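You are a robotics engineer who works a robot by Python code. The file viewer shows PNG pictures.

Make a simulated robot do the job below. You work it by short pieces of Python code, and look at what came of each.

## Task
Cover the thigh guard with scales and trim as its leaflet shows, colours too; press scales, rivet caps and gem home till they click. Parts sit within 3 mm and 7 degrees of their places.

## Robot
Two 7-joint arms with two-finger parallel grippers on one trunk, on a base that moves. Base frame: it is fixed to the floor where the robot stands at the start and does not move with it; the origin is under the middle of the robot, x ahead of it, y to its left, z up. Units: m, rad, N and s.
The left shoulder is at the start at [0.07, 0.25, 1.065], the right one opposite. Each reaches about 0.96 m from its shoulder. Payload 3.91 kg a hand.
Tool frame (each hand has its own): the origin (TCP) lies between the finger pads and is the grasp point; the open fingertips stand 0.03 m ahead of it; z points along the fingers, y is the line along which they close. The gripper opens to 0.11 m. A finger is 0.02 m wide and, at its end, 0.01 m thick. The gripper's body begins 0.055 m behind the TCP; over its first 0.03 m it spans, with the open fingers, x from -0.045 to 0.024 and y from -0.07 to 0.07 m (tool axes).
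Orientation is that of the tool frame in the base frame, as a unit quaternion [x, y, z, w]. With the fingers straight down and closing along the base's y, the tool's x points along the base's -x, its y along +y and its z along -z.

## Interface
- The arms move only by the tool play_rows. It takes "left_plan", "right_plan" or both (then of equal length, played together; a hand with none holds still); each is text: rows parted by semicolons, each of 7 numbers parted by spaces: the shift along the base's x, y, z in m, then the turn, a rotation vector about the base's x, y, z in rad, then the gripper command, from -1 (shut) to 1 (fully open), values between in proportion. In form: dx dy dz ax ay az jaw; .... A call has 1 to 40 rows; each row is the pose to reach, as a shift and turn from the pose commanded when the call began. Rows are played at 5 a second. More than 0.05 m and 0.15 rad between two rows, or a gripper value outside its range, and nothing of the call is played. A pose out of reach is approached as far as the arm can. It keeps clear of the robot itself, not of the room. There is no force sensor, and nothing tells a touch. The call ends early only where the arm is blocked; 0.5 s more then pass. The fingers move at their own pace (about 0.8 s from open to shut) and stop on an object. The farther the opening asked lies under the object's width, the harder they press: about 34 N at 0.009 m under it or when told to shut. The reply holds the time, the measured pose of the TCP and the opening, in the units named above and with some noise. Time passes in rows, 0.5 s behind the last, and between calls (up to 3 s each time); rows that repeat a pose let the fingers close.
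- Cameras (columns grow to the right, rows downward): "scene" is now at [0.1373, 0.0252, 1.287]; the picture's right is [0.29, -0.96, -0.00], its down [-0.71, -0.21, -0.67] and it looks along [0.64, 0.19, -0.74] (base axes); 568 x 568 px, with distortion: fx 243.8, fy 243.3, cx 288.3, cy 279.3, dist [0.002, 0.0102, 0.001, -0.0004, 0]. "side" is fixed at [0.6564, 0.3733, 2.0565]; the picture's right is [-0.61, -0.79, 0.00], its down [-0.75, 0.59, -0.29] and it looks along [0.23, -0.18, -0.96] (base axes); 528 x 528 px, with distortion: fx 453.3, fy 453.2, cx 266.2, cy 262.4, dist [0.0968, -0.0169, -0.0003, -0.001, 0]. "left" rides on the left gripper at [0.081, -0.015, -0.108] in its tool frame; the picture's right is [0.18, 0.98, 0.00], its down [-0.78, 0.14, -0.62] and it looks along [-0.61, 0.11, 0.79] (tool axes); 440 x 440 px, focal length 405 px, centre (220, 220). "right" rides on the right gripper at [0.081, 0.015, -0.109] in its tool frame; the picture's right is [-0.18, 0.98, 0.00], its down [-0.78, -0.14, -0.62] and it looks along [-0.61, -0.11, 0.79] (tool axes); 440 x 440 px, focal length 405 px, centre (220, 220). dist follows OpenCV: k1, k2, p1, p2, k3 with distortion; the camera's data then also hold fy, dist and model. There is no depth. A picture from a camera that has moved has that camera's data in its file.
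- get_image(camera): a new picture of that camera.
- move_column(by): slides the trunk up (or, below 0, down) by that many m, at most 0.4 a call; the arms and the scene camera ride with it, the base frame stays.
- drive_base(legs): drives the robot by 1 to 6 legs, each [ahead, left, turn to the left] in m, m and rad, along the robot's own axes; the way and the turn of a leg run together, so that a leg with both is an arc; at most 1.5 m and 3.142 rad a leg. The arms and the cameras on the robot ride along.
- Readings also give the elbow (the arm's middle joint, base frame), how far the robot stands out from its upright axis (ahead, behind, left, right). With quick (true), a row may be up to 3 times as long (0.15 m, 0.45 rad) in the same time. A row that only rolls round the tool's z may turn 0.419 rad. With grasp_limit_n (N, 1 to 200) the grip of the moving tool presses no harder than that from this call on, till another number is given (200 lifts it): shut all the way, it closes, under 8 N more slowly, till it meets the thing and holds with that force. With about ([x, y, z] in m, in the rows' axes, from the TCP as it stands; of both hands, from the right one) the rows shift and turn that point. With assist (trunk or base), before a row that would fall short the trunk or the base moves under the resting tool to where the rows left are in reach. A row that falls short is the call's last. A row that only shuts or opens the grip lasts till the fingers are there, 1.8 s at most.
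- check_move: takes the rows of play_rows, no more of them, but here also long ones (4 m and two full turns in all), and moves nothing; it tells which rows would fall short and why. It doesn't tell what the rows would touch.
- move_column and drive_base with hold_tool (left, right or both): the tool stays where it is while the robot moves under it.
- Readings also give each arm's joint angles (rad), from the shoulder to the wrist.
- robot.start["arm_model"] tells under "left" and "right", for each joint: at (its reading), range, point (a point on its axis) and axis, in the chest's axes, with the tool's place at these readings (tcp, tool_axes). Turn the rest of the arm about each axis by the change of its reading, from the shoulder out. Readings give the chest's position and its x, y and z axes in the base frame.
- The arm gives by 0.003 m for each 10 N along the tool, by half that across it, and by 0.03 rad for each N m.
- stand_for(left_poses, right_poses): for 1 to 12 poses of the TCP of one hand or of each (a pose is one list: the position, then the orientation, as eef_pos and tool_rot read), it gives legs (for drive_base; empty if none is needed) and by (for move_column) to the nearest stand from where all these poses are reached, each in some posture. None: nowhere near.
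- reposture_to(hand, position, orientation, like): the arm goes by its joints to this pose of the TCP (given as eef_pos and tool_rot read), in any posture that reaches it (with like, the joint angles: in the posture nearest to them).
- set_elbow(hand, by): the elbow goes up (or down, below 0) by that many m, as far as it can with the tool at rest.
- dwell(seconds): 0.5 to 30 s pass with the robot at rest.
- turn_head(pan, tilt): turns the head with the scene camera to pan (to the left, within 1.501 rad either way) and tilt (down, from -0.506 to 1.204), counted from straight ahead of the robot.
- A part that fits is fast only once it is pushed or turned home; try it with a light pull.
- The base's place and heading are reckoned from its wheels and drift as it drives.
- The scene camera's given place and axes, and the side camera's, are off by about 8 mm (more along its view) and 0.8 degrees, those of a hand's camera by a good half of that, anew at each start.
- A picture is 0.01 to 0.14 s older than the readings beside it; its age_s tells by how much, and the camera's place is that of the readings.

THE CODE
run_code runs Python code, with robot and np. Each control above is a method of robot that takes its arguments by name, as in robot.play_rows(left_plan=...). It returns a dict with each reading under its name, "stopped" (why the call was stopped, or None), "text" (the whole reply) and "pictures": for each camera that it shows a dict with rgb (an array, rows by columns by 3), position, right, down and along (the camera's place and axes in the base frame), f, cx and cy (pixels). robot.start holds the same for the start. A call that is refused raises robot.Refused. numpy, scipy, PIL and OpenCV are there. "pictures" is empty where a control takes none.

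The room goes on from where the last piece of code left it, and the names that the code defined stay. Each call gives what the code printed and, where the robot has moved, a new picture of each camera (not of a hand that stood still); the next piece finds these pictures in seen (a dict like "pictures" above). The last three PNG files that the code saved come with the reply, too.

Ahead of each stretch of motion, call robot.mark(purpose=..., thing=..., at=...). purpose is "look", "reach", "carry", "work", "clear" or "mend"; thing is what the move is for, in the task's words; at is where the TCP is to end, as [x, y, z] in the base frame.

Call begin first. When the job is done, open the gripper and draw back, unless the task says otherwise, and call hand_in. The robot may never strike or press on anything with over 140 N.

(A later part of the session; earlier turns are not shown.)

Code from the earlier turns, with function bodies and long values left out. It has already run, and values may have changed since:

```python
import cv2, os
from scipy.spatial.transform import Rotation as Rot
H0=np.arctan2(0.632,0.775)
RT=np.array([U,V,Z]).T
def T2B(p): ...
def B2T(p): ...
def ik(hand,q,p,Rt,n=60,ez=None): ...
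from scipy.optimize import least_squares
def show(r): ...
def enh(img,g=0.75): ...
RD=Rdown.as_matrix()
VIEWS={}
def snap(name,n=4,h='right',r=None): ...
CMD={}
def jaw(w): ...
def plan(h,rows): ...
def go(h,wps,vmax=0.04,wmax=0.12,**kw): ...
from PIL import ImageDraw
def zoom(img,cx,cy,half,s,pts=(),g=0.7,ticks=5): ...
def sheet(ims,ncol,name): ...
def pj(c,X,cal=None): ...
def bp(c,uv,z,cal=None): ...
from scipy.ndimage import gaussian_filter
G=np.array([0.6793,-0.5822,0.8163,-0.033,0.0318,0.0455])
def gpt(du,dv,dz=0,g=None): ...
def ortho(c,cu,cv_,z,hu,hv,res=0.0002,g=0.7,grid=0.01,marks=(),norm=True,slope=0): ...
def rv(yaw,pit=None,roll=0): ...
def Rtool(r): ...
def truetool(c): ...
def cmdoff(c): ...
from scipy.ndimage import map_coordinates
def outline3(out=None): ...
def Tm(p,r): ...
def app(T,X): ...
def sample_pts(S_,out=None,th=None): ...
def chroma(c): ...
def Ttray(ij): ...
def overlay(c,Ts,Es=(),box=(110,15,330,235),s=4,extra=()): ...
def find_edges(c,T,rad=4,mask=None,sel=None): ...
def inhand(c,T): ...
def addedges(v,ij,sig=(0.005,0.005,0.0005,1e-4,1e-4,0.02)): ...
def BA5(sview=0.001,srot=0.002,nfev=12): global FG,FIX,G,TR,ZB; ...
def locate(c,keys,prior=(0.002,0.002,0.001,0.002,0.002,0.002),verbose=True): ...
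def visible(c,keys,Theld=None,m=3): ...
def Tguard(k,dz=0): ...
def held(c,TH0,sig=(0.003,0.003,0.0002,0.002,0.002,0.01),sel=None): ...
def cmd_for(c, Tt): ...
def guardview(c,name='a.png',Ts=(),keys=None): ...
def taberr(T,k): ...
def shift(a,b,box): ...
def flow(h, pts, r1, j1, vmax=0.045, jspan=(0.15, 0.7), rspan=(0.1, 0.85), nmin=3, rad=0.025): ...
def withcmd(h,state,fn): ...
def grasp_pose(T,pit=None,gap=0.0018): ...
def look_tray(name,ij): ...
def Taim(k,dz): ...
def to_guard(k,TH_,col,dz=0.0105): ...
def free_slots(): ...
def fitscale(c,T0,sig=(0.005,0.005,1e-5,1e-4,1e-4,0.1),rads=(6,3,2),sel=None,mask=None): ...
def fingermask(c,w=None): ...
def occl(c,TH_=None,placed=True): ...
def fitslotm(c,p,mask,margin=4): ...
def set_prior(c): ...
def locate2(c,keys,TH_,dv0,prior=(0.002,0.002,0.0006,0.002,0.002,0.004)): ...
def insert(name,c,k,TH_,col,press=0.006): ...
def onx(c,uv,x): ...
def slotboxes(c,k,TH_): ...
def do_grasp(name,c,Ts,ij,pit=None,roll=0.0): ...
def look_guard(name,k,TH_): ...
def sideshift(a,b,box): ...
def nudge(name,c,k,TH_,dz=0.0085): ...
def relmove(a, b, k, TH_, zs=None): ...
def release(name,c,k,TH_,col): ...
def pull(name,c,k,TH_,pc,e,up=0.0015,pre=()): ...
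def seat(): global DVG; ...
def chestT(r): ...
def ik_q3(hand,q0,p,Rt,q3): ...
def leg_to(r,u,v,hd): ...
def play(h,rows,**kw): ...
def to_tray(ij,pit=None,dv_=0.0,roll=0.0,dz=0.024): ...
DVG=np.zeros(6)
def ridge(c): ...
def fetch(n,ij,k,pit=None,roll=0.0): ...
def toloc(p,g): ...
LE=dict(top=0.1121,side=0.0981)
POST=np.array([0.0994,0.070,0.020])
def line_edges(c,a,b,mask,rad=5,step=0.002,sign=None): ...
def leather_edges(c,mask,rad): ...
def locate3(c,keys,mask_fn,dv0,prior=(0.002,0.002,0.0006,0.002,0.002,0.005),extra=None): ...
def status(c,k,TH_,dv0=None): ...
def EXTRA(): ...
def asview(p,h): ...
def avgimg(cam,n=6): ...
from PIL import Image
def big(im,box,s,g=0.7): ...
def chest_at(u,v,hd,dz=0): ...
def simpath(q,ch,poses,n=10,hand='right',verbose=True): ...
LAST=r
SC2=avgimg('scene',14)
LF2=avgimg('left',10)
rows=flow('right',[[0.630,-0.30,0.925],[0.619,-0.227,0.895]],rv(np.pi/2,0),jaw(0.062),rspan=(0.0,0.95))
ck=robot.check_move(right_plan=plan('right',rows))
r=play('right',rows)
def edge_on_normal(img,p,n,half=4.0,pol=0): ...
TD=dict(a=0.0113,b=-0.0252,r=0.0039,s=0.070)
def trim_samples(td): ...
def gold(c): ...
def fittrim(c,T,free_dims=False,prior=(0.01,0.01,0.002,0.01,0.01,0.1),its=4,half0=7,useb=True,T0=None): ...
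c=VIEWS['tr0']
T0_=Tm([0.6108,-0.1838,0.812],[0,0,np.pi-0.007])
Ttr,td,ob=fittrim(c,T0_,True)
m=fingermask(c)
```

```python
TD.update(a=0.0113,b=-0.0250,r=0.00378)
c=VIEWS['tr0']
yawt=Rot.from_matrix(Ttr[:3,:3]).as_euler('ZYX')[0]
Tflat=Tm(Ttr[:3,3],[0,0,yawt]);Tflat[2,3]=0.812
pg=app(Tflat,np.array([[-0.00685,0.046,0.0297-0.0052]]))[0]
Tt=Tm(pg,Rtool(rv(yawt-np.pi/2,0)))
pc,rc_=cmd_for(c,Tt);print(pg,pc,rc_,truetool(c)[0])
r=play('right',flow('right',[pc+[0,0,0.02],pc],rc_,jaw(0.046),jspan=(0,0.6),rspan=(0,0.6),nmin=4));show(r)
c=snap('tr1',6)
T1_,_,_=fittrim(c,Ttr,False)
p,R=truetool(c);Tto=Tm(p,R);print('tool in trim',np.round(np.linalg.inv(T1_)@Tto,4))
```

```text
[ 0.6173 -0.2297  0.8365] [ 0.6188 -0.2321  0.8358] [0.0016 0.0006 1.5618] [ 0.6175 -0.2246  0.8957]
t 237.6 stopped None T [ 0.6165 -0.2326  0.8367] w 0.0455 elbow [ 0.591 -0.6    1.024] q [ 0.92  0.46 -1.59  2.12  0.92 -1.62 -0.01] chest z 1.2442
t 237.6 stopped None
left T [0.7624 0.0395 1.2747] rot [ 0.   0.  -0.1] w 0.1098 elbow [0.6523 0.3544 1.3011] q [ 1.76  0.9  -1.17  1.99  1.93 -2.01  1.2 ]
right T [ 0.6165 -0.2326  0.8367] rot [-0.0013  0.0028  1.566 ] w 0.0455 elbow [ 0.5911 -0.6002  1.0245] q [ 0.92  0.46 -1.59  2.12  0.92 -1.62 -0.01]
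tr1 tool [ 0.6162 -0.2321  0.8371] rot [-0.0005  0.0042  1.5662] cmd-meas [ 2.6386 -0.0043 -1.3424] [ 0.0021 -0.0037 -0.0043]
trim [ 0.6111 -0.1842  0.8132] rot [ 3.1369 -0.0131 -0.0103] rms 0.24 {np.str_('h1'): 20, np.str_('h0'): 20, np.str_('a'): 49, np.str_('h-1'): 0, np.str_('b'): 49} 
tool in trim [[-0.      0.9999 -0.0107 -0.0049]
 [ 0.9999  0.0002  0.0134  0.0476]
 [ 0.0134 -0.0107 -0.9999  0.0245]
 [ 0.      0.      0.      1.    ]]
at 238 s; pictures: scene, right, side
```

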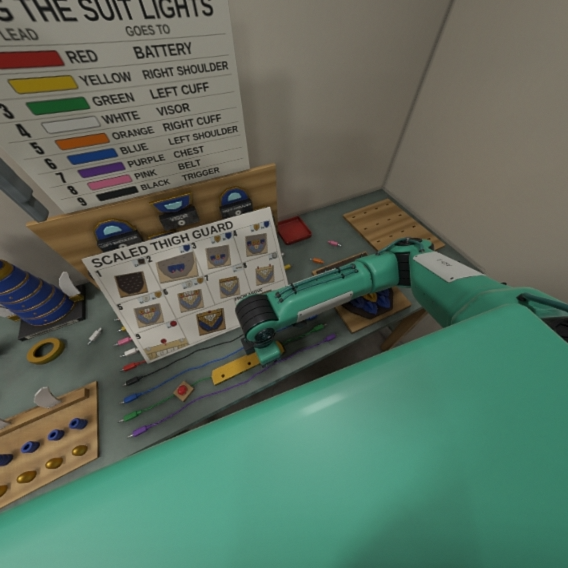

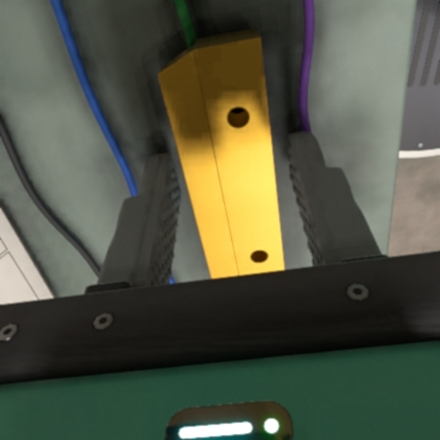

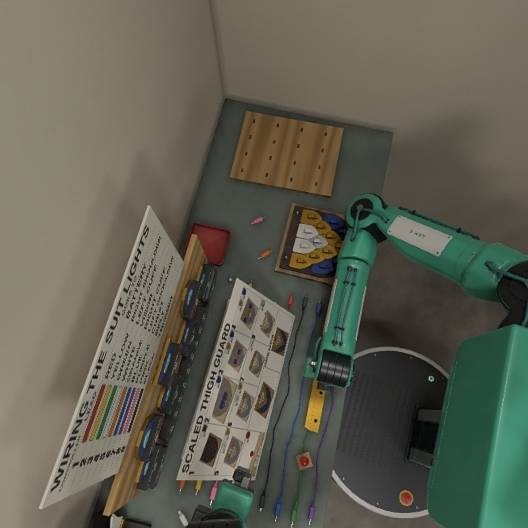

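```python
pc=CMD['right'][0]+[0.0019,0.0015,0.0];rc_=CMD['right'][1]
robot.mark(purpose='reach',thing='trim',at=list(map(float,T2B(pc))))
r=go('right',[(pc,rc_,jaw(0.041),2),(pc,rc_,jaw(0.026),2),(pc,rc_,jaw(0.026),2)]);show(r)
c=snap('tr2',6)
T2_,_,_=fittrim(c,T1_,False)
p,R=truetool(c);Tto=Tm(p,R);print('tool in trim',np.round(np.linalg.inv(T2_)@Tto,4))
```

```text
t 238.9 stopped None T [ 0.6192 -0.2302  0.8352] w 0.0347 elbow [ 0.593 -0.6    1.021] q [ 0.92  0.45 -1.58  2.11  0.92 -1.62 -0.02] chest z 1.2442
t 238.9 stopped None
left T [0.7623 0.0395 1.2746] rot [ 0.   0.  -0.1] w 0.1098 elbow [0.6523 0.3544 1.3011] q [ 1.76  0.9  -1.17  1.99  1.93 -2.01  1.2 ]
right T [ 0.6192 -0.2302  0.8352] rot [0.0007 0.0021 1.566 ] w 0.0347 elbow [ 0.5932 -0.5996  1.0209] q [ 0.92  0.45 -1.58  2.11  0.92 -1.62 -0.02]
tr2 tool [ 0.6194 -0.2285  0.8355] rot [-0.0015  0.0014  1.5648] cmd-meas [ 1.3155 -2.0798  0.3312] [ 0.0031 -0.0009 -0.003 ]
trim [ 0.6129 -0.1835  0.8122] rot [ 3.1399 -0.0361  0.0022] rms 0.28 {np.str_('h1'): 19, np.str_('h0'): 20, np.str_('a'): 28, np.str_('h-1'): 0, np.str_('b'): 35} 
tool in trim [[ 0.0044  0.9993 -0.0361 -0.0057]
 [ 1.     -0.0044 -0.0003  0.0451]
 [-0.0005 -0.0361 -0.9993  0.0234]
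 [ 0.      0.      0.      1.    ]]
at 239 s; pictures: scene, right, side
```

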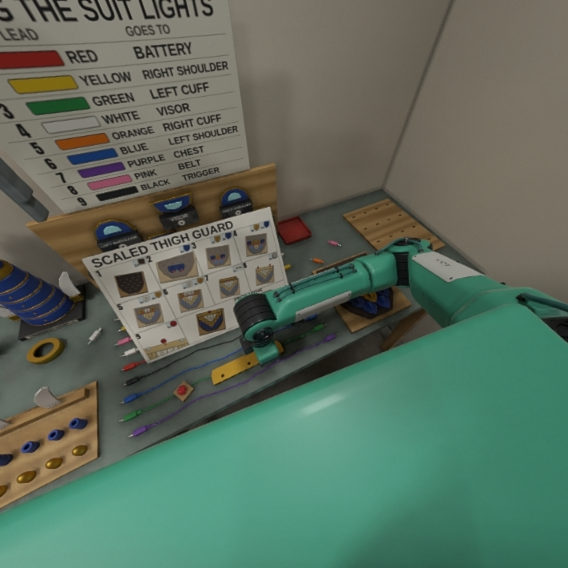

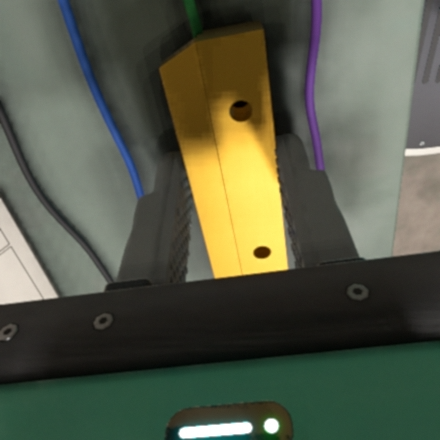

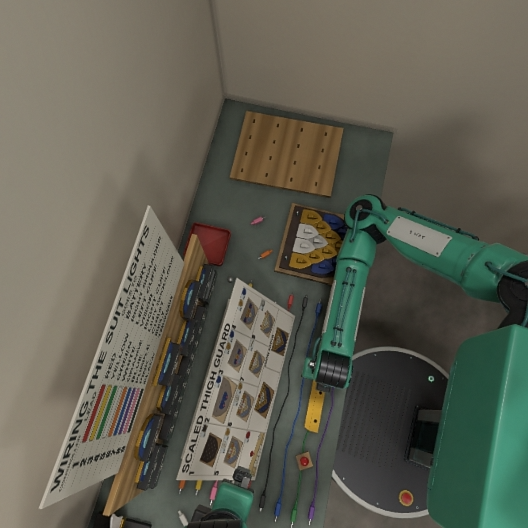

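```python
def drawtrim(c,T,box=(140,10,320,290),s=5,extra=(),g=0.6):
    x0,y0,x1,y1=box;im=c['rgbf'][y0:y1,x0:x1];im=(255*np.clip(im/255,0,1)**g).astype(np.uint8)
    I=Image.fromarray(im).resize(((x1-x0)*s,(y1-y0)*s),Image.BICUBIC);d=ImageDraw.Draw(I)
    if T is not None:
        X,N,lab=trim_samples(TD)
        for p in pj(c,app(T,X)):
            x,y=(p[0]-x0+.5)*s,(p[1]-y0+.5)*s;d.ellipse([x-1,y-1,x+1,y+1],fill='red')
    for P_,colr in extra:
        for p in pj(c,P_):
            x,y=(p[0]-x0+.5)*s,(p[1]-y0+.5)*s;d.ellipse([x-1,y-1,x+1,y+1],fill=colr)
    return I
sheet([drawtrim(VIEWS['tr1'],T1_,s=4),drawtrim(VIEWS['tr2'],T2_,s=4)],2,'/tmp/o.png')
def leaf_clear(P_):
    # distance of points to the leaflet's front face (slab), table frame
    P_=np.atleast_2d(P_);a=np.array([0.715,0.80]);b=np.array([0.875,1.063]);d=b-a
    t=np.clip(((P_[:,[0,2]]-a)@d)/(d@d),0,1);e=np.linalg.norm(P_[:,[0,2]]-(a+t[:,None]*d),axis=1)
    dv=np.clip(-0.385-P_[:,1],0,None);return np.hypot(e,dv)
THt=np.linalg.inv(Tto)@T2_
corn=np.array([[x,y,z] for x in(0.0113,-0.025) for y in np.linspace(-0.096,0.096,7) for z in(0,-0.012)])
G=np.array(G,float);print(G,POST)
gy=-0.025
pt=np.array([0.7774-0.018,-0.5905,0.860]);Tt=Tm(pt,[0,0,gy])@Tm([-0.0068,0.0451,0.0234],Rtool(rv(-np.pi/2,0)))
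pH=Tt[:3,3];rH=rv(-np.pi/2+gy,0);print(pH)
def flow2(h,pts,yaws,j1,vmax=0.045,rspan=(0.1,0.85),jspan=(0.15,0.7),r1=None,wmax=0.14,rad=0.025):
    # like flow, but the turn runs from yaws[0] to yaws[1] the stated way round
    p0,r0,j0=CMD[h];R0=Rot.from_rotvec(r0);R1=Rot.from_rotvec(r1);dy=yaws[1]-yaws[0]
    dres=((Rot.from_euler('z',-dy)*R1)*R0.inv()).as_rotvec()
    ramp=lambda x,sp:float(np.clip((x-sp[0])/(sp[1]-sp[0]),0,1))
    n=int(np.ceil(np.hypot(dy,np.linalg.norm(dres))/wmax/(rspan[1]-rspan[0])))
    rows=flow(h,pts,r0,j1,vmax=vmax,jspan=jspan,nmin=max(n,3),rad=rad);n=len(rows)
    return [(p,Rot.from_euler('z',ramp((k+1)/n,rspan)*dy)*Rot.from_rotvec(ramp((k+1)/n,rspan)*dres)*R0,j) for k,(p,R,j) in enumerate(rows)]
p0=CMD['right'][0]
rows=flow2('right',[p0+[0,0,0.05],[0.615,-0.29,0.925],[0.625,-0.43,0.925],[0.70,-0.53,0.915],pH],(np.pi/2,-np.pi/2),CMD['right'][2],rspan=(0.17,0.95),r1=rH,wmax=0.145,rad=0.04)
print(len(rows))
for p,R,j in rows:
    T=Tm(p,R.as_matrix()@RD);W=app(T@THt,corn)
    print(np.round(p,3),'yaw %.2f'%R.as_euler('ZYX')[0],'leaf %.3f'%leaf_clear(W).min(),'zmin %.3f'%W[:,2].min())
print(robot.check_move(right_plan=plan('right',rows))['text'][:300])
```

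```text
[ 0.6777 -0.5883  0.8201 -0.0171  0.0321  0.0462] [0.0994 0.07   0.02  ]
[ 0.7537 -0.5452  0.8834]
28
[ 0.621 -0.231  0.84 ] yaw 1.56 leaf 0.076 zmin 0.804
[ 0.621 -0.231  0.844] yaw 1.56 leaf 0.076 zmin 0.808
[ 0.621 -0.231  0.85 ] yaw 1.56 leaf 0.077 zmin 0.814
[ 0.621 -0.231  0.857] yaw 1.56 leaf 0.079 zmin 0.821
[ 0.621 -0.231  0.867] yaw 1.53 leaf 0.077 zmin 0.831
[ 0.62  -0.234  0.878] yaw 1.38 leaf 0.066 zmin 0.842
[ 0.62  -0.242  0.89 ] yaw 1.24 leaf 0.056 zmin 0.854
[ 0.618 -0.255  0.901] yaw 1.09 leaf 0.048 zmin 0.865
[ 0.617 -0.271  0.911] yaw 0.95 leaf 0.040 zmin 0.875
[ 0.617 -0.292  0.919] yaw 0.80 leaf 0.033 zmin 0.883
[ 0.617 -0.315  0.923] yaw 0.66 leaf 0.024 zmin 0.887
[ 0.619 -0.341  0.925] yaw 0.52 leaf 0.016 zmin 0.889
[ 0.621 -0.367  0.925] yaw 0.37 leaf 0.009 zmin 0.889
[ 0.623 -0.395  0.925] yaw 0.23 leaf 0.004 zmin 0.889
[ 0.629 -0.421  0.924] yaw 0.08 leaf 0.006 zmin 0.888
[ 0.64  -0.445  0.923] yaw -0.06 leaf 0.051 zmin 0.887
[ 0.653 -0.467  0.921] yaw -0.21 leaf 0.085 zmin 0.885
[ 0.667 -0.486  0.919] yaw -0.35 leaf 0.109 zmin 0.883
[ 0.681 -0.504  0.917] yaw -0.50 leaf 0.122 zmin 0.881
[ 0.694 -0.518  0.914] yaw -0.64 leaf 0.122 zmin 0.878
[ 0.706 -0.528  0.91 ] yaw -0.79 leaf 0.115 zmin 0.874
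[ 0.718 -0.534  0.904] yaw -0.93 leaf 0.108 zmin 0.868
[ 0.728 -0.538  0.899] yaw -1.08 leaf 0.104 zmin 0.863
[ 0.736 -0.54   0.894] yaw -1.22 leaf 0.102 zmin 0.858
[ 0.742 -0.542  0.89 ] yaw -1.36 leaf 0.103 zmin 0.854
[ 0.747 -0.543  0.888] yaw -1.51 leaf 0.106 zmin 0.852
[ 0.75  -0.544  0.885] yaw -1.60 leaf 0.108 zmin 0.849
[ 0.754 -0.545  0.883] yaw -1.60 leaf 0.109 zmin 0.847
right hand would fall short: row 27, 28 (row 27: joint 3, 7 at its end (1 is at the shoulder); short by 0.002 m and 0.838 rad; another posture of the arm reaches the last pose; with assist the robot looks for a place from which the rows are in reach)
at 239 s; pictures: scene, side, o.png
```

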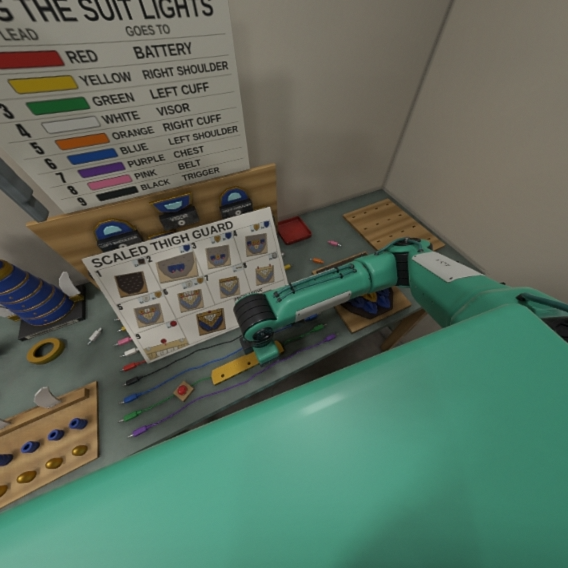

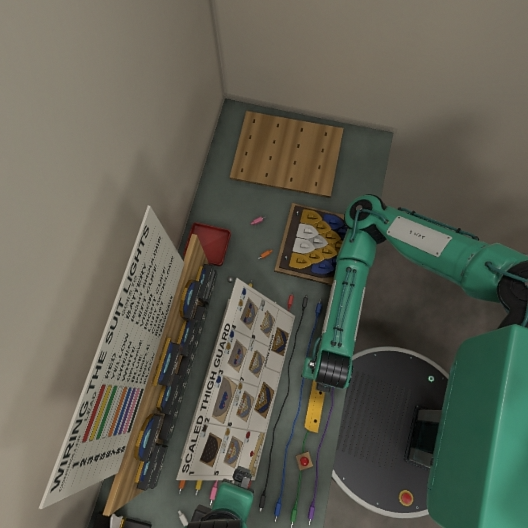

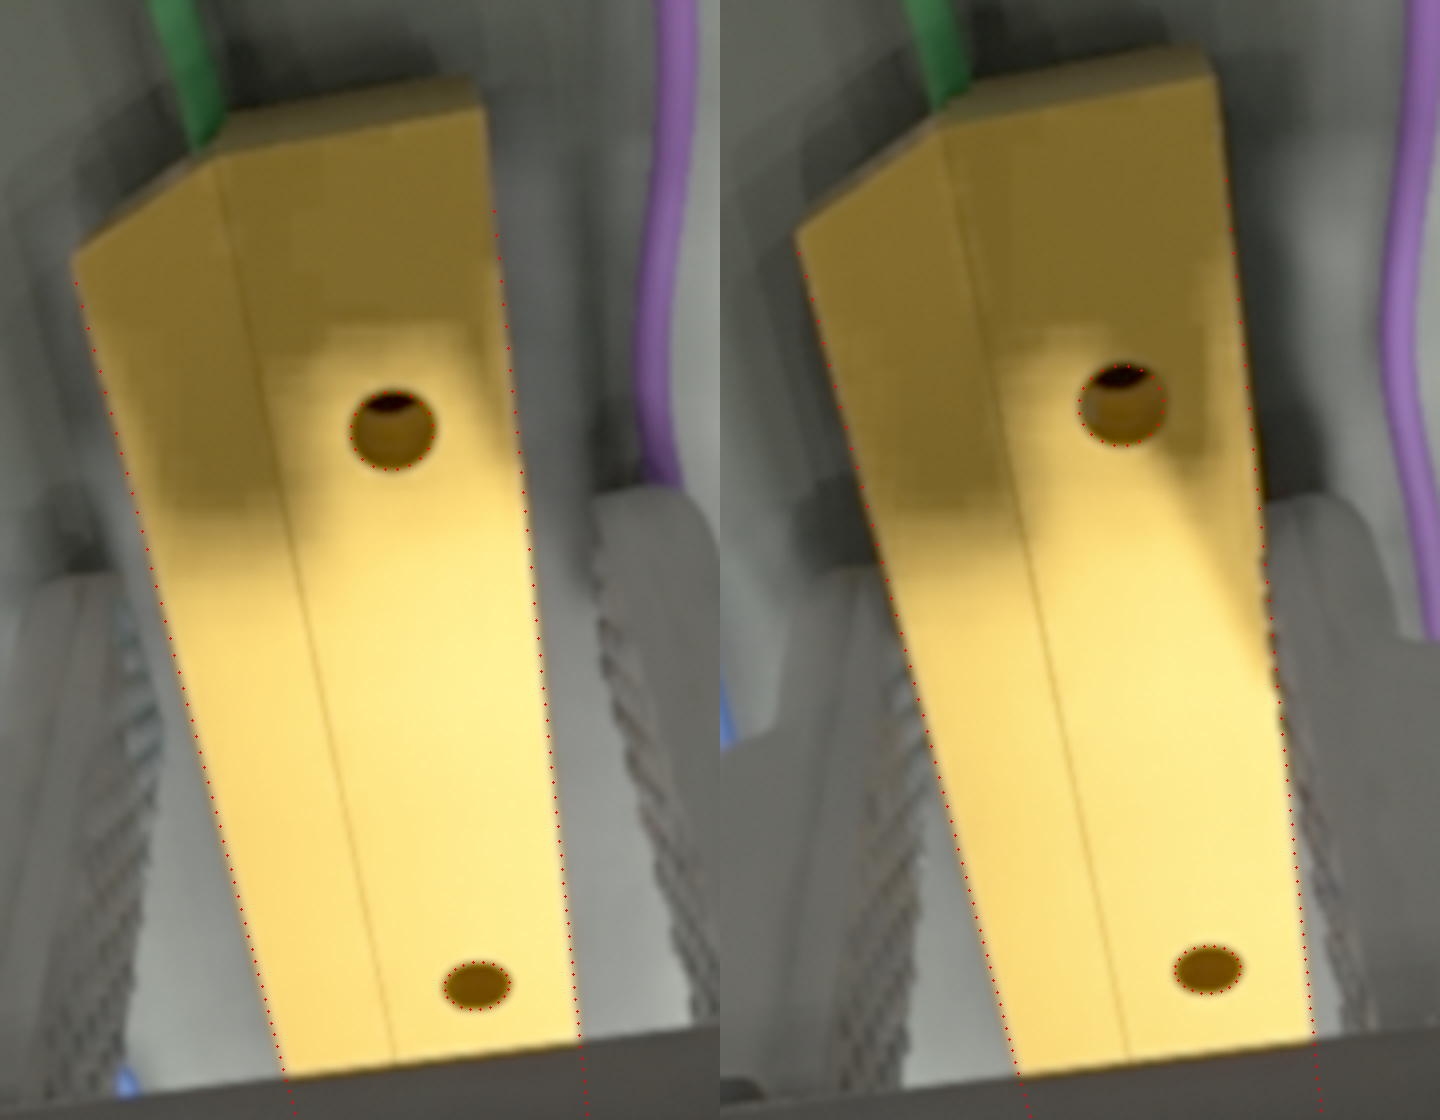

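```python
ck=robot.check_move(right_plan=plan('right',rows));print({k:v for k,v in ck.items() if k!='pictures'})
pc0,Rc0=chestT(LAST);x,y,a=LAST['robot x, y, heading'];b0=B2T([x,y,0]);hd0=a-H0
def simrows(rows,q=None,ch=None,every=3,hand='right'):
    pc,Rc=chestT(LAST) if ch is None else ch;q=np.array(LAST[hand+'_joint angles'] if q is None else q,float)
    for k,(p,R,j) in enumerate(rows):
        q,e,pts=ik(hand,q,Rc.T@(p-pc),Rc.T@R.as_matrix()@RD)
        if k%every==0 or k==len(rows)-1:print(k+1,np.round(p,3),'e %.4f'%e,np.round(q,2),'elbow',np.round(pc+Rc@pts[3],3))
    return q
simrows(rows)
def tryp(pts,rspan,wmax=0.145,r1=None):
    rows=flow2('right',pts,(np.pi/2,-np.pi/2),CMD['right'][2],rspan=rspan,r1=rH if r1 is None else r1,wmax=wmax,rad=0.04)
    lc=min(leaf_clear(app(Tm(p,R.as_matrix()@RD)@THt,corn)).min() for p,R,j in rows)
    print(len(rows),'leaf %.3f'%lc,robot.check_move(right_plan=plan('right',rows))['text'][:260]);return rows
A=tryp([p0+[0,0,0.05],[0.60,-0.29,0.925],[0.60,-0.45,0.925],[0.70,-0.54,0.915],pH],(0.25,0.95))
B=tryp([p0+[0,0,0.05],[0.60,-0.29,0.915],[0.61,-0.47,0.915],[0.70,-0.54,0.905],pH],(0.35,0.95))
C_=tryp([p0+[0,0,0.05],[0.60,-0.29,0.905],[0.62,-0.50,0.905],[0.72,-0.545,0.90],pH],(0.42,0.98))
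```

```text
{'stopped': None, 'text': 'right hand would fall short: row 27, 28 (row 27: joint 3, 7 at its end (1 is at the shoulder); short by 0.002 m and 0.838 rad; another posture of the arm reaches the last pose; with assist the robot looks for a place from which the rows are in reach)', 'right hand would fall short': 'row 27, 28 (row 27: joint 3, 7 at its end (1 is at the shoulder); short by 0.002 m and 0.838 rad; another posture of the arm reaches the last pose; with assist the robot looks for a place from which the rows are in reach)'}
1 [ 0.621 -0.231  0.84 ] e 0.0000 [ 0.93  0.45 -1.58  2.11  0.93 -1.62 -0.02] elbow [ 0.594 -0.6    1.024]
4 [ 0.621 -0.231  0.857] e 0.0000 [ 0.95  0.45 -1.55  2.13  0.96 -1.65 -0.01] elbow [ 0.599 -0.6    1.03 ]
7 [ 0.62  -0.242  0.89 ] e 0.0000 [ 0.93  0.47 -1.46  2.2   1.   -1.74  0.3 ] elbow [ 0.592 -0.608  1.029]
10 [ 0.617 -0.292  0.919] e 0.0000 [ 0.89  0.6  -1.33  2.3   1.04 -1.8   0.66] elbow [ 0.561 -0.651  1.034]
13 [ 0.621 -0.367  0.925] e 0.0000 [ 0.82  0.81 -1.2   2.35  1.07 -1.76  0.92] elbow [ 0.502 -0.714  1.054]
16 [ 0.64  -0.445  0.923] e 0.0000 [ 0.76  1.01 -1.08  2.3   1.12 -1.67  1.13] elbow [ 0.445 -0.759  1.086]
19 [ 0.681 -0.504  0.917] e 0.0000 [ 0.73  1.08 -1.    2.16  1.16 -1.61  1.36] elbow [ 0.425 -0.772  1.101]
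22 [ 0.718 -0.534  0.904] e 0.0000 [ 0.72  1.05 -0.95  2.01  1.16 -1.6   1.66] elbow [ 0.43  -0.767  1.093]
25 [ 0.742 -0.542  0.89 ] e 0.0000 [ 0.7   1.   -0.92  1.92  1.13 -1.6   2.03] elbow [ 0.44  -0.756  1.077]
28 [ 0.754 -0.545  0.883] e 0.0000 [ 0.69  0.97 -0.9   1.88  1.11 -1.61  2.23] elbow [ 0.445 -0.75   1.068]
31 leaf 0.026 right hand would fall short: row 30, 31 (row 30: joint 7 at its end (1 is at the shoulder); short by 0.001 m and 0.855 rad; another posture of the arm reaches the last pose; with assist the robot looks for a place from which the rows are in reach)
37 leaf 0.022 right hand would fall short: row 36, 37 (row 36: joint 7 at its end (1 is at the shoulder); short by 0.001 m and 0.873 rad; another posture of the arm reaches the last pose; with assist the robot looks for a place from which the rows are in reach)
39 leaf 0.022 right hand would fall short: row 39 (row 39: joint 7 at its end (1 is at the shoulder); short by 0.0 m and 0.873 rad; another posture of the arm reaches the last pose; with assist the robot looks for a place from which the rows are in reach)
at 239 s; pictures: scene, side
```

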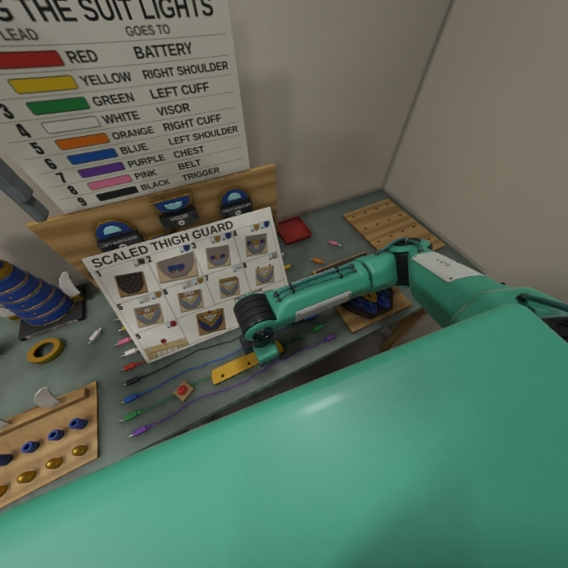

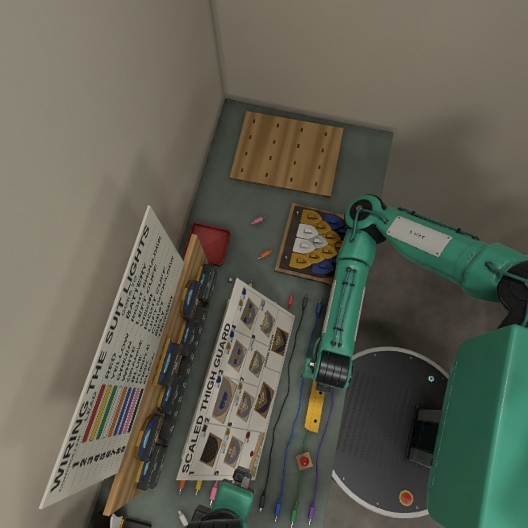

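```python
def plan(h,rows):
    p0,r0,_=CMD[h];R0=Rot.from_rotvec(r0);out=[];prev=np.zeros(3)
    for p,R,j in rows:
        w=(R*R0.inv()).as_rotvec();n=np.linalg.norm(w)
        if n>2.0:
            w2=w*(n-2*np.pi)/n
            if np.linalg.norm(w2-prev)<np.linalg.norm(w-prev):w=w2
        prev=w;out.append(' '.join('%.5f'%x for x in list(RT@(p-p0))+list(RT@w)+[j]))
    return '; '.join(out)
A=tryp([p0+[0,0,0.05],[0.595,-0.29,0.93],[0.595,-0.45,0.93],[0.70,-0.54,0.915],pH],(0.24,0.96))
simrows(A)
```

```text
31 leaf 0.032 every row is in reach
1 [ 0.621 -0.231  0.84 ] e 0.0000 [ 0.93  0.45 -1.58  2.11  0.93 -1.62 -0.02] elbow [ 0.594 -0.6    1.024]
4 [ 0.621 -0.231  0.856] e 0.0000 [ 0.95  0.45 -1.56  2.13  0.96 -1.64 -0.01] elbow [ 0.598 -0.6    1.03 ]
7 [ 0.618 -0.238  0.885] e 0.0000 [ 0.98  0.47 -1.52  2.19  1.01 -1.69  0.01] elbow [ 0.603 -0.607  1.042]
10 [ 0.603 -0.275  0.916] e 0.0000 [ 0.95  0.56 -1.42  2.31  1.05 -1.77  0.35] elbow [ 0.58  -0.639  1.044]
13 [ 0.595 -0.341  0.93 ] e 0.0000 [ 0.89  0.76 -1.31  2.41  1.08 -1.76  0.65] elbow [ 0.526 -0.7    1.058]
16 [ 0.596 -0.42   0.93 ] e 0.0000 [ 0.81  1.01 -1.2   2.43  1.11 -1.66  0.87] elbow [ 0.451 -0.76   1.094]
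19 [ 0.635 -0.484  0.924] e 0.0000 [ 0.79  1.14 -1.11  2.3   1.17 -1.57  1.06] elbow [ 0.415 -0.782  1.121]
22 [ 0.683 -0.524  0.917] e 0.0000 [ 0.79  1.13 -1.06  2.13  1.2  -1.55  1.32] elbow [ 0.417 -0.782  1.121]
25 [ 0.721 -0.542  0.903] e 0.0000 [ 0.78  1.08 -1.03  2.    1.18 -1.55  1.65] elbow [ 0.431 -0.773  1.107]
28 [ 0.742 -0.544  0.89 ] e 0.0000 [ 0.76  1.02 -1.    1.92  1.15 -1.56  2.02] elbow [ 0.443 -0.762  1.091]
31 [ 0.754 -0.545  0.883] e 0.0000 [ 0.75  0.99 -0.98  1.88  1.14 -1.57  2.25] elbow [ 0.449 -0.755  1.082]
at 239 s; pictures: scene, side
```

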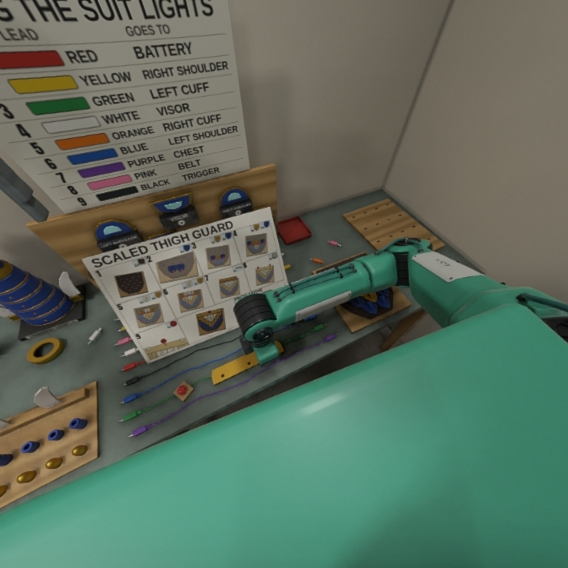

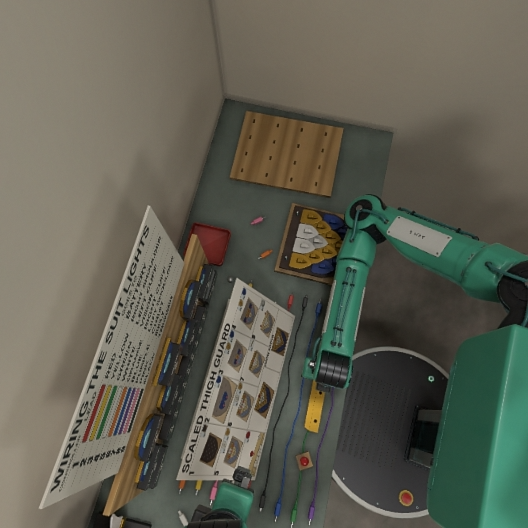

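```python
robot.mark(purpose='carry',thing='trim',at=list(map(float,T2B([0.7717,-0.5452,0.857]))))
r=play('right',A[:6])
c=snap('tr3',4);p,R=truetool(c);T3_,_,_=fittrim(c,Tm(p,R)@THt,False)
TH3=np.linalg.inv(Tm(p,R))@T3_;dT=np.linalg.inv(THt)@TH3
print('in-hand change',np.round(dT[:3,3]*1000,2),np.round(Rot.from_matrix(dT[:3,:3]).as_rotvec(),4),'w',r['right_grip_width'])
assert np.linalg.norm(dT[:3,3])<0.004 and r['right_grip_width']>0.033
r=play('right',A[6:]);show(r)
c=snap('tr4',10);p,R=truetool(c);T4_,_,_=fittrim(c,Tm(p,R)@TH3,False)
TH4=np.linalg.inv(Tm(p,R))@T4_;dT=np.linalg.inv(THt)@TH4
print('in-hand change',np.round(dT[:3,3]*1000,2),np.round(Rot.from_matrix(dT[:3,:3]).as_rotvec(),4))
drawtrim(c,T4_,box=(60,0,400,300),s=4).save('/tmp/o.png')
```

```text
t 240.6 stopped None T [ 0.6191 -0.2314  0.8748] w 0.0347 elbow [ 0.601 -0.6    1.036] q [ 0.96  0.45 -1.54  2.17  0.99 -1.68  0.01] chest z 1.2442
tr3 tool [ 0.616  -0.2314  0.8737] rot [0.0023 0.0024 1.5653] cmd-meas [ 3.7272 -1.4246  0.3932] [-0.0007 -0.0019 -0.0034]
trim [ 0.6095 -0.1853  0.8495] rot [-3.1398 -0.0337 -0.0214] rms 0.32 {np.str_('h1'): 15, np.str_('h0'): 20, np.str_('a'): 30, np.str_('h-1'): 0, np.str_('b'): 36} 
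in-hand change [-0.06 -0.98 -1.  ] [-0.0217  0.0054  0.003 ] w 0.0347
t 246.4 stopped None T [ 0.7533 -0.5458  0.8829] w 0.0347 elbow [ 0.444 -0.757  1.08 ] q [ 0.74  0.99 -0.96  1.89  1.13 -1.58  2.25] chest z 1.2461
t 246.4 stopped None
left T [0.7631 0.0383 1.2745] rot [ 0.   0.  -0.1] w 0.1098 elbow [0.6523 0.3544 1.3011] q [ 1.76  0.9  -1.17  2.    1.93 -2.    1.2 ]
right T [ 0.7533 -0.5458  0.8829] rot [-0.0027  0.0057 -1.5926] w 0.0347 elbow [ 0.4442 -0.7574  1.0803] q [ 0.74  0.99 -0.96  1.89  1.13 -1.58  2.25]
tr4 tool [ 0.7506 -0.5463  0.8839] rot [-0.0046  0.006  -1.593 ] cmd-meas [ 3.1284  1.0976 -0.4588] [ 0.0046 -0.006  -0.0028]
trim [ 0.7562 -0.592   0.8601] rot [-0.0183 -0.0449 -0.0084] rms 0.27 {np.str_('h1'): 20, np.str_('h0'): 20, np.str_('a'): 29, np.str_('h-1'): 0, np.str_('b'): 36} 
in-hand change [ 0.02 -0.46 -0.47] [-0.0096 -0.0155 -0.0005]
at 246 s; pictures: scene, right, side, o.png
```

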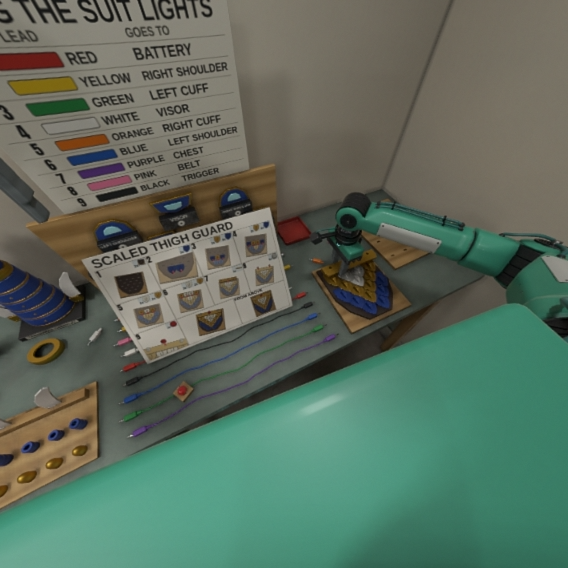

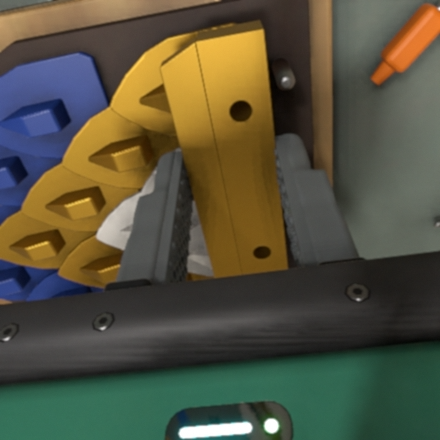

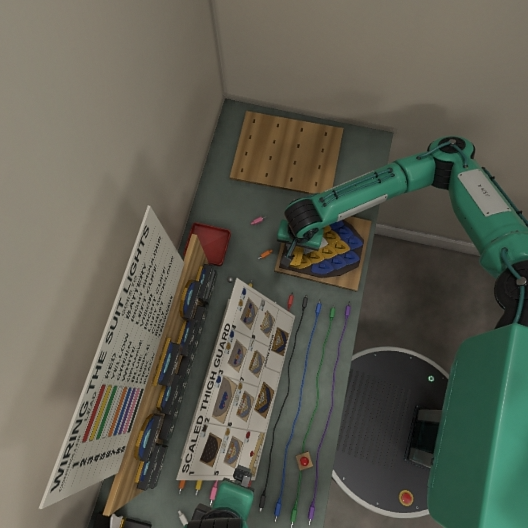

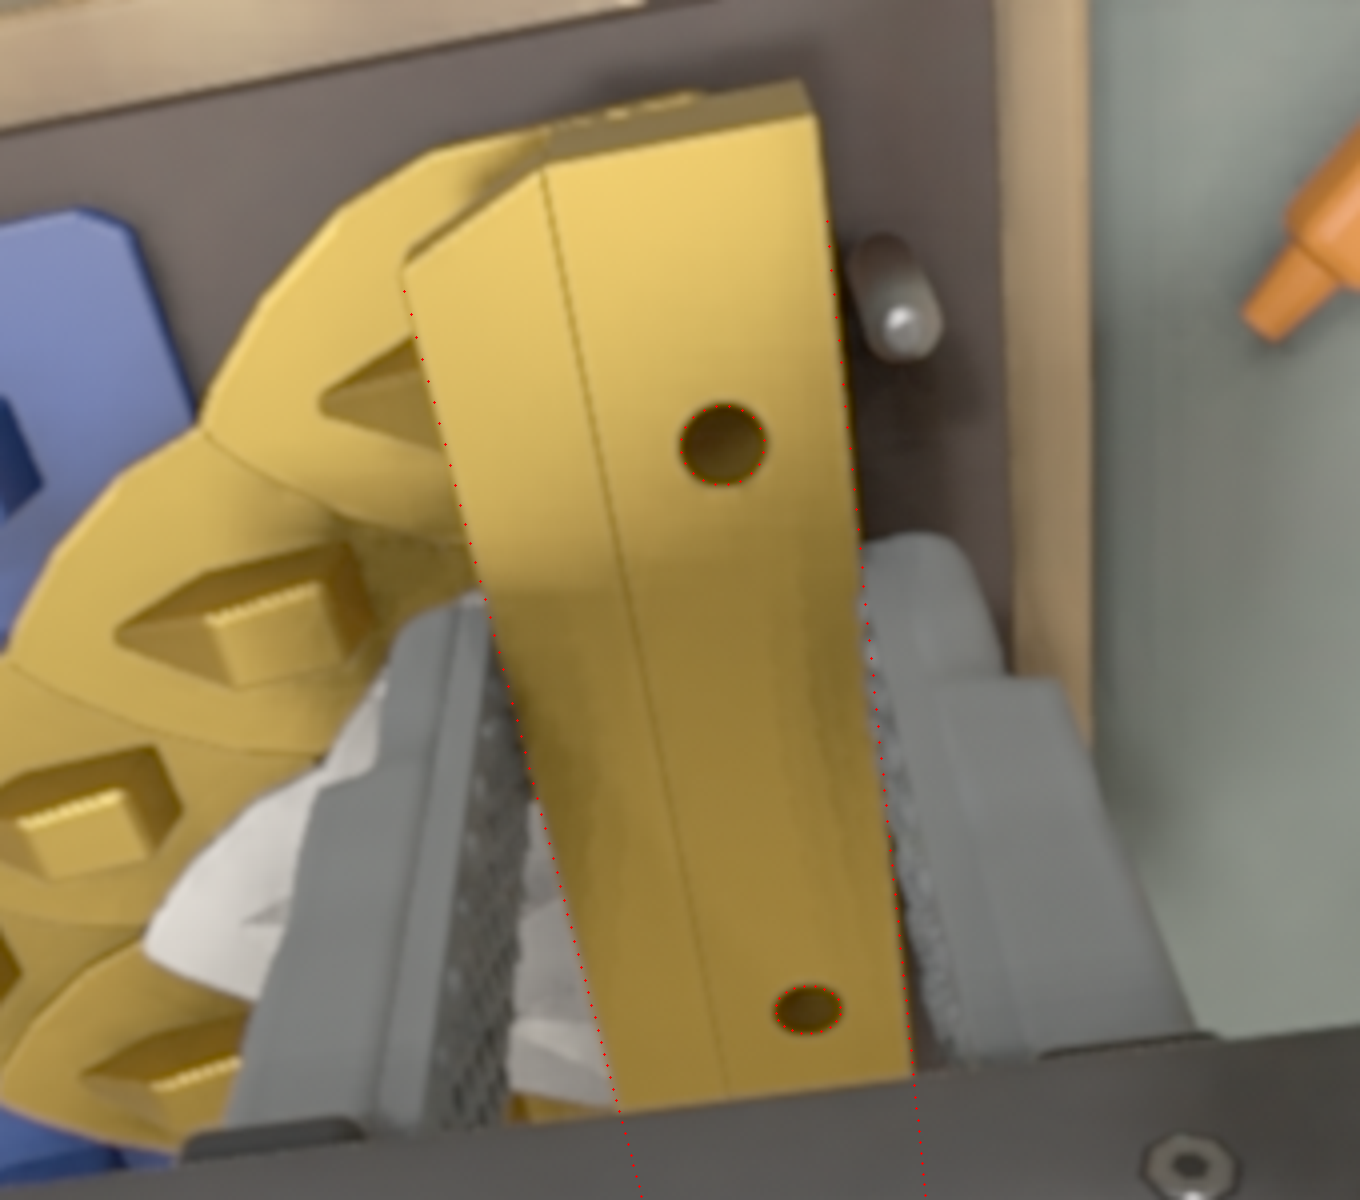

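```python
c=VIEWS['tr4']
sheet([zoom(c['rgbf'],283,75,26,14,g=0.6),zoom(c['rgbf'],250,35,26,14,g=0.6)],2,'/tmp/z.png')
sheet([zoom(VIEWS['tr1']['rgbf'],250,42,26,14,g=0.6),zoom(VIEWS['tr2']['rgbf'],250,35,26,14,g=0.6)],2,'/tmp/z2.png')
print(LE,DVG)
```

```text
{'top': 0.1121, 'side': 0.0981} [-0.0006  0.0014  0.      0.      0.      0.0054]
at 246 s; pictures: z.png, z2.png
```

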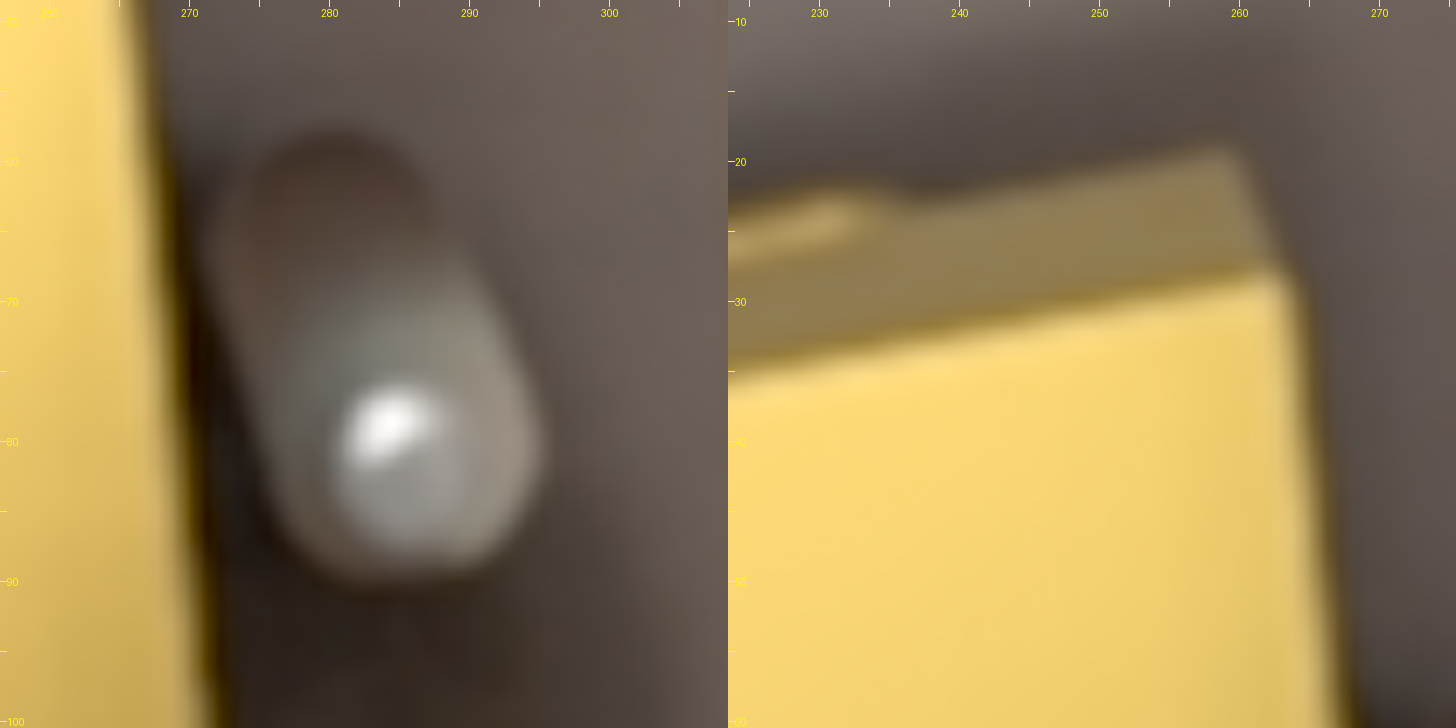

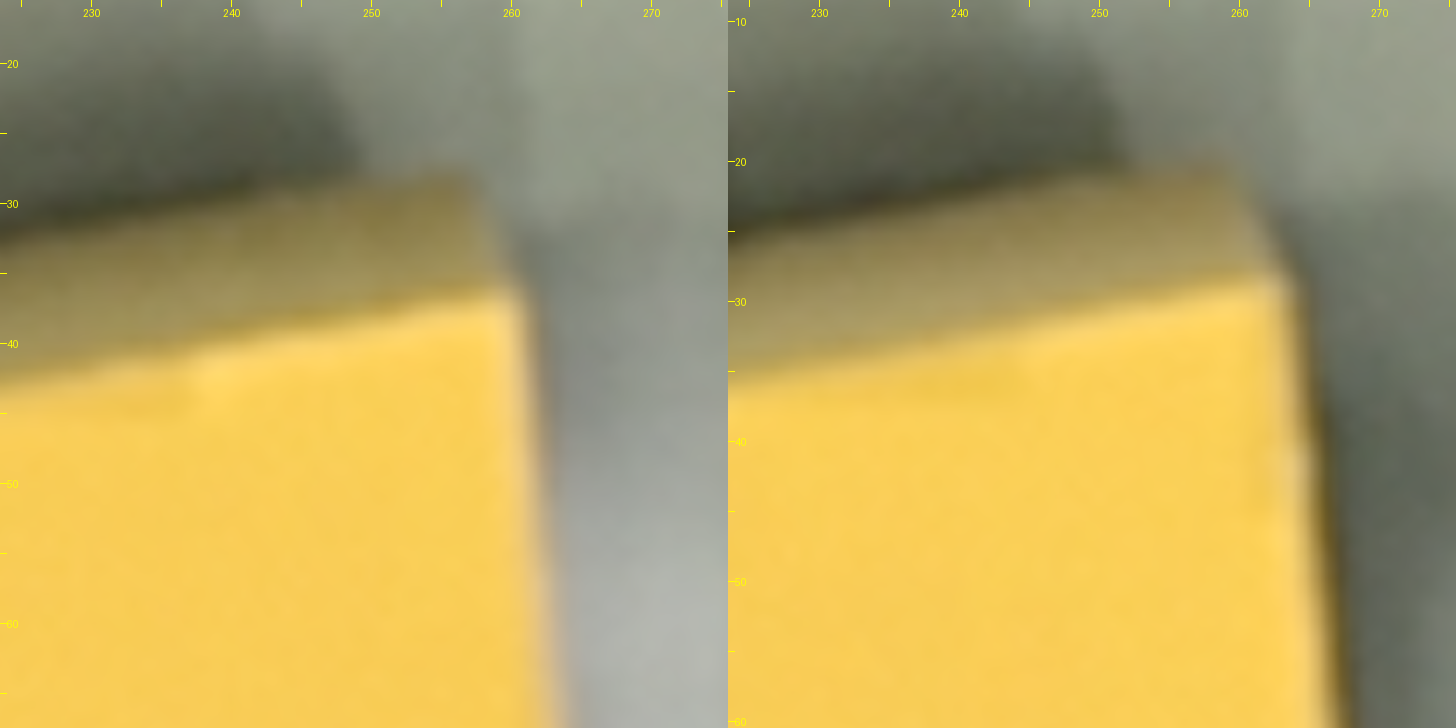

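```python
def trimmask(c,T,grow=3):
    m=np.zeros((440,440),np.uint8)
    P_=np.array([[x,y,z] for x in(TD['a'],TD['b']) for y in(-0.03,0.097) for z in(0,-0.012)])
    cv2.fillConvexPoly(m,cv2.convexHull(np.round(pj(c,app(T,P_))).astype(np.int32)),1)
    return cv2.dilate(m,np.ones((2*grow+1,2*grow+1),np.uint8))>0
def tooT(c):
    p,R=truetool(c);return Tm(p,R)
# reference in-hand pose: trim flat on the bench when gripped
c=VIEWS['tr2'];e=Rot.from_matrix(T2_[:3,:3]).as_euler('ZYX')
T2f,_,_=fittrim(c,Tm(T2_[:3,3],[0,0,e[0]]),prior=(0.01,0.01,0.002,0.004,0.0002,0.1));THf=np.linalg.inv(tooT(c))@T2f
def postpts():
    out=[]
    for z,r_ in((0,0.0035),(0.020,0.0018),(0.0175,0.0035)):
        out+=[gpt(POST[0]+r_*np.cos(a),s*POST[1]+r_*np.sin(a),z) for a in np.linspace(0,2*np.pi,14,endpoint=False) for s in(1,-1)]
    return np.array(out)
def measure_trim(c,dv0,tip=None):
    c['dv']=dv0.copy()
    locate3(c,[],lambda c:fingermask(c)|trimmask(c,tooT(c)@THf),dv0,prior=(0.005,0.005,0.0006,0.002,0.002,0.015))
    T,_,_=fittrim(c,tooT(c)@THf,prior=(0.003,0.003,0.001,0.004,0.0002,0.05))
    for s in(1,-1):print('hole',s,'bottom minus post (mm)',np.round((toloc(app(T,[0,s*0.07,-0.012])[0],G)-[POST[0],s*POST[1],0])*1000,2))
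    print('yaw err',round(Rot.from_matrix(T[:3,:3]).as_euler('ZYX')[0]-G[3],4));return T
c=VIEWS['tr4'];T4f=measure_trim(c,np.array([0,0,0,0,0,0.0]))
print('post tip seen at',np.round((toloc(bp(c,[285.3,82.2],0.840),G)-POST)*1000,2),'base',np.round((toloc(bp(c,[279.8,66.3],0.8201),G)-POST)*1000,2))
edg=np.array([gpt(LE['top'],y) for y in np.arange(-0.098,0.0982,0.002)]+[gpt(x,LE['side']) for x in np.arange(0.02,0.112,0.002)])
drawtrim(c,T4f,box=(150,0,350,200),s=6,extra=[(postpts(),'cyan'),(edg,'lime')]).save('/tmp/o.png')
```

```text
trim [ 0.6129 -0.1831  0.8118] rot [ 3.1403 -0.     -0.0022] rms 0.28 {np.str_('h1'): 19, np.str_('h0'): 20, np.str_('a'): 28, np.str_('h-1'): 0, np.str_('b'): 36} 
dv [ 1.38 -0.02  0.   -0.01 -0.04  1.9 ] {'top': 33, 'right': 0} med 0.16
trim [ 0.7579 -0.5925  0.8595] rot [-0.0168  0.0065 -0.014 ] rms 0.29 {np.str_('h1'): 20, np.str_('h0'): 20, np.str_('a'): 28, np.str_('h-1'): 0, np.str_('b'): 36} 
hole 1 bottom minus post (mm) [-19.22  -3.01  26.47]
hole -1 bottom minus post (mm) [-19.17  -3.    28.43]
yaw err 0.0003
post tip seen at [-0.5  -2.01 -0.05] base [ -0.43  -2.2  -19.95]
at 246 s; pictures: o.png
```

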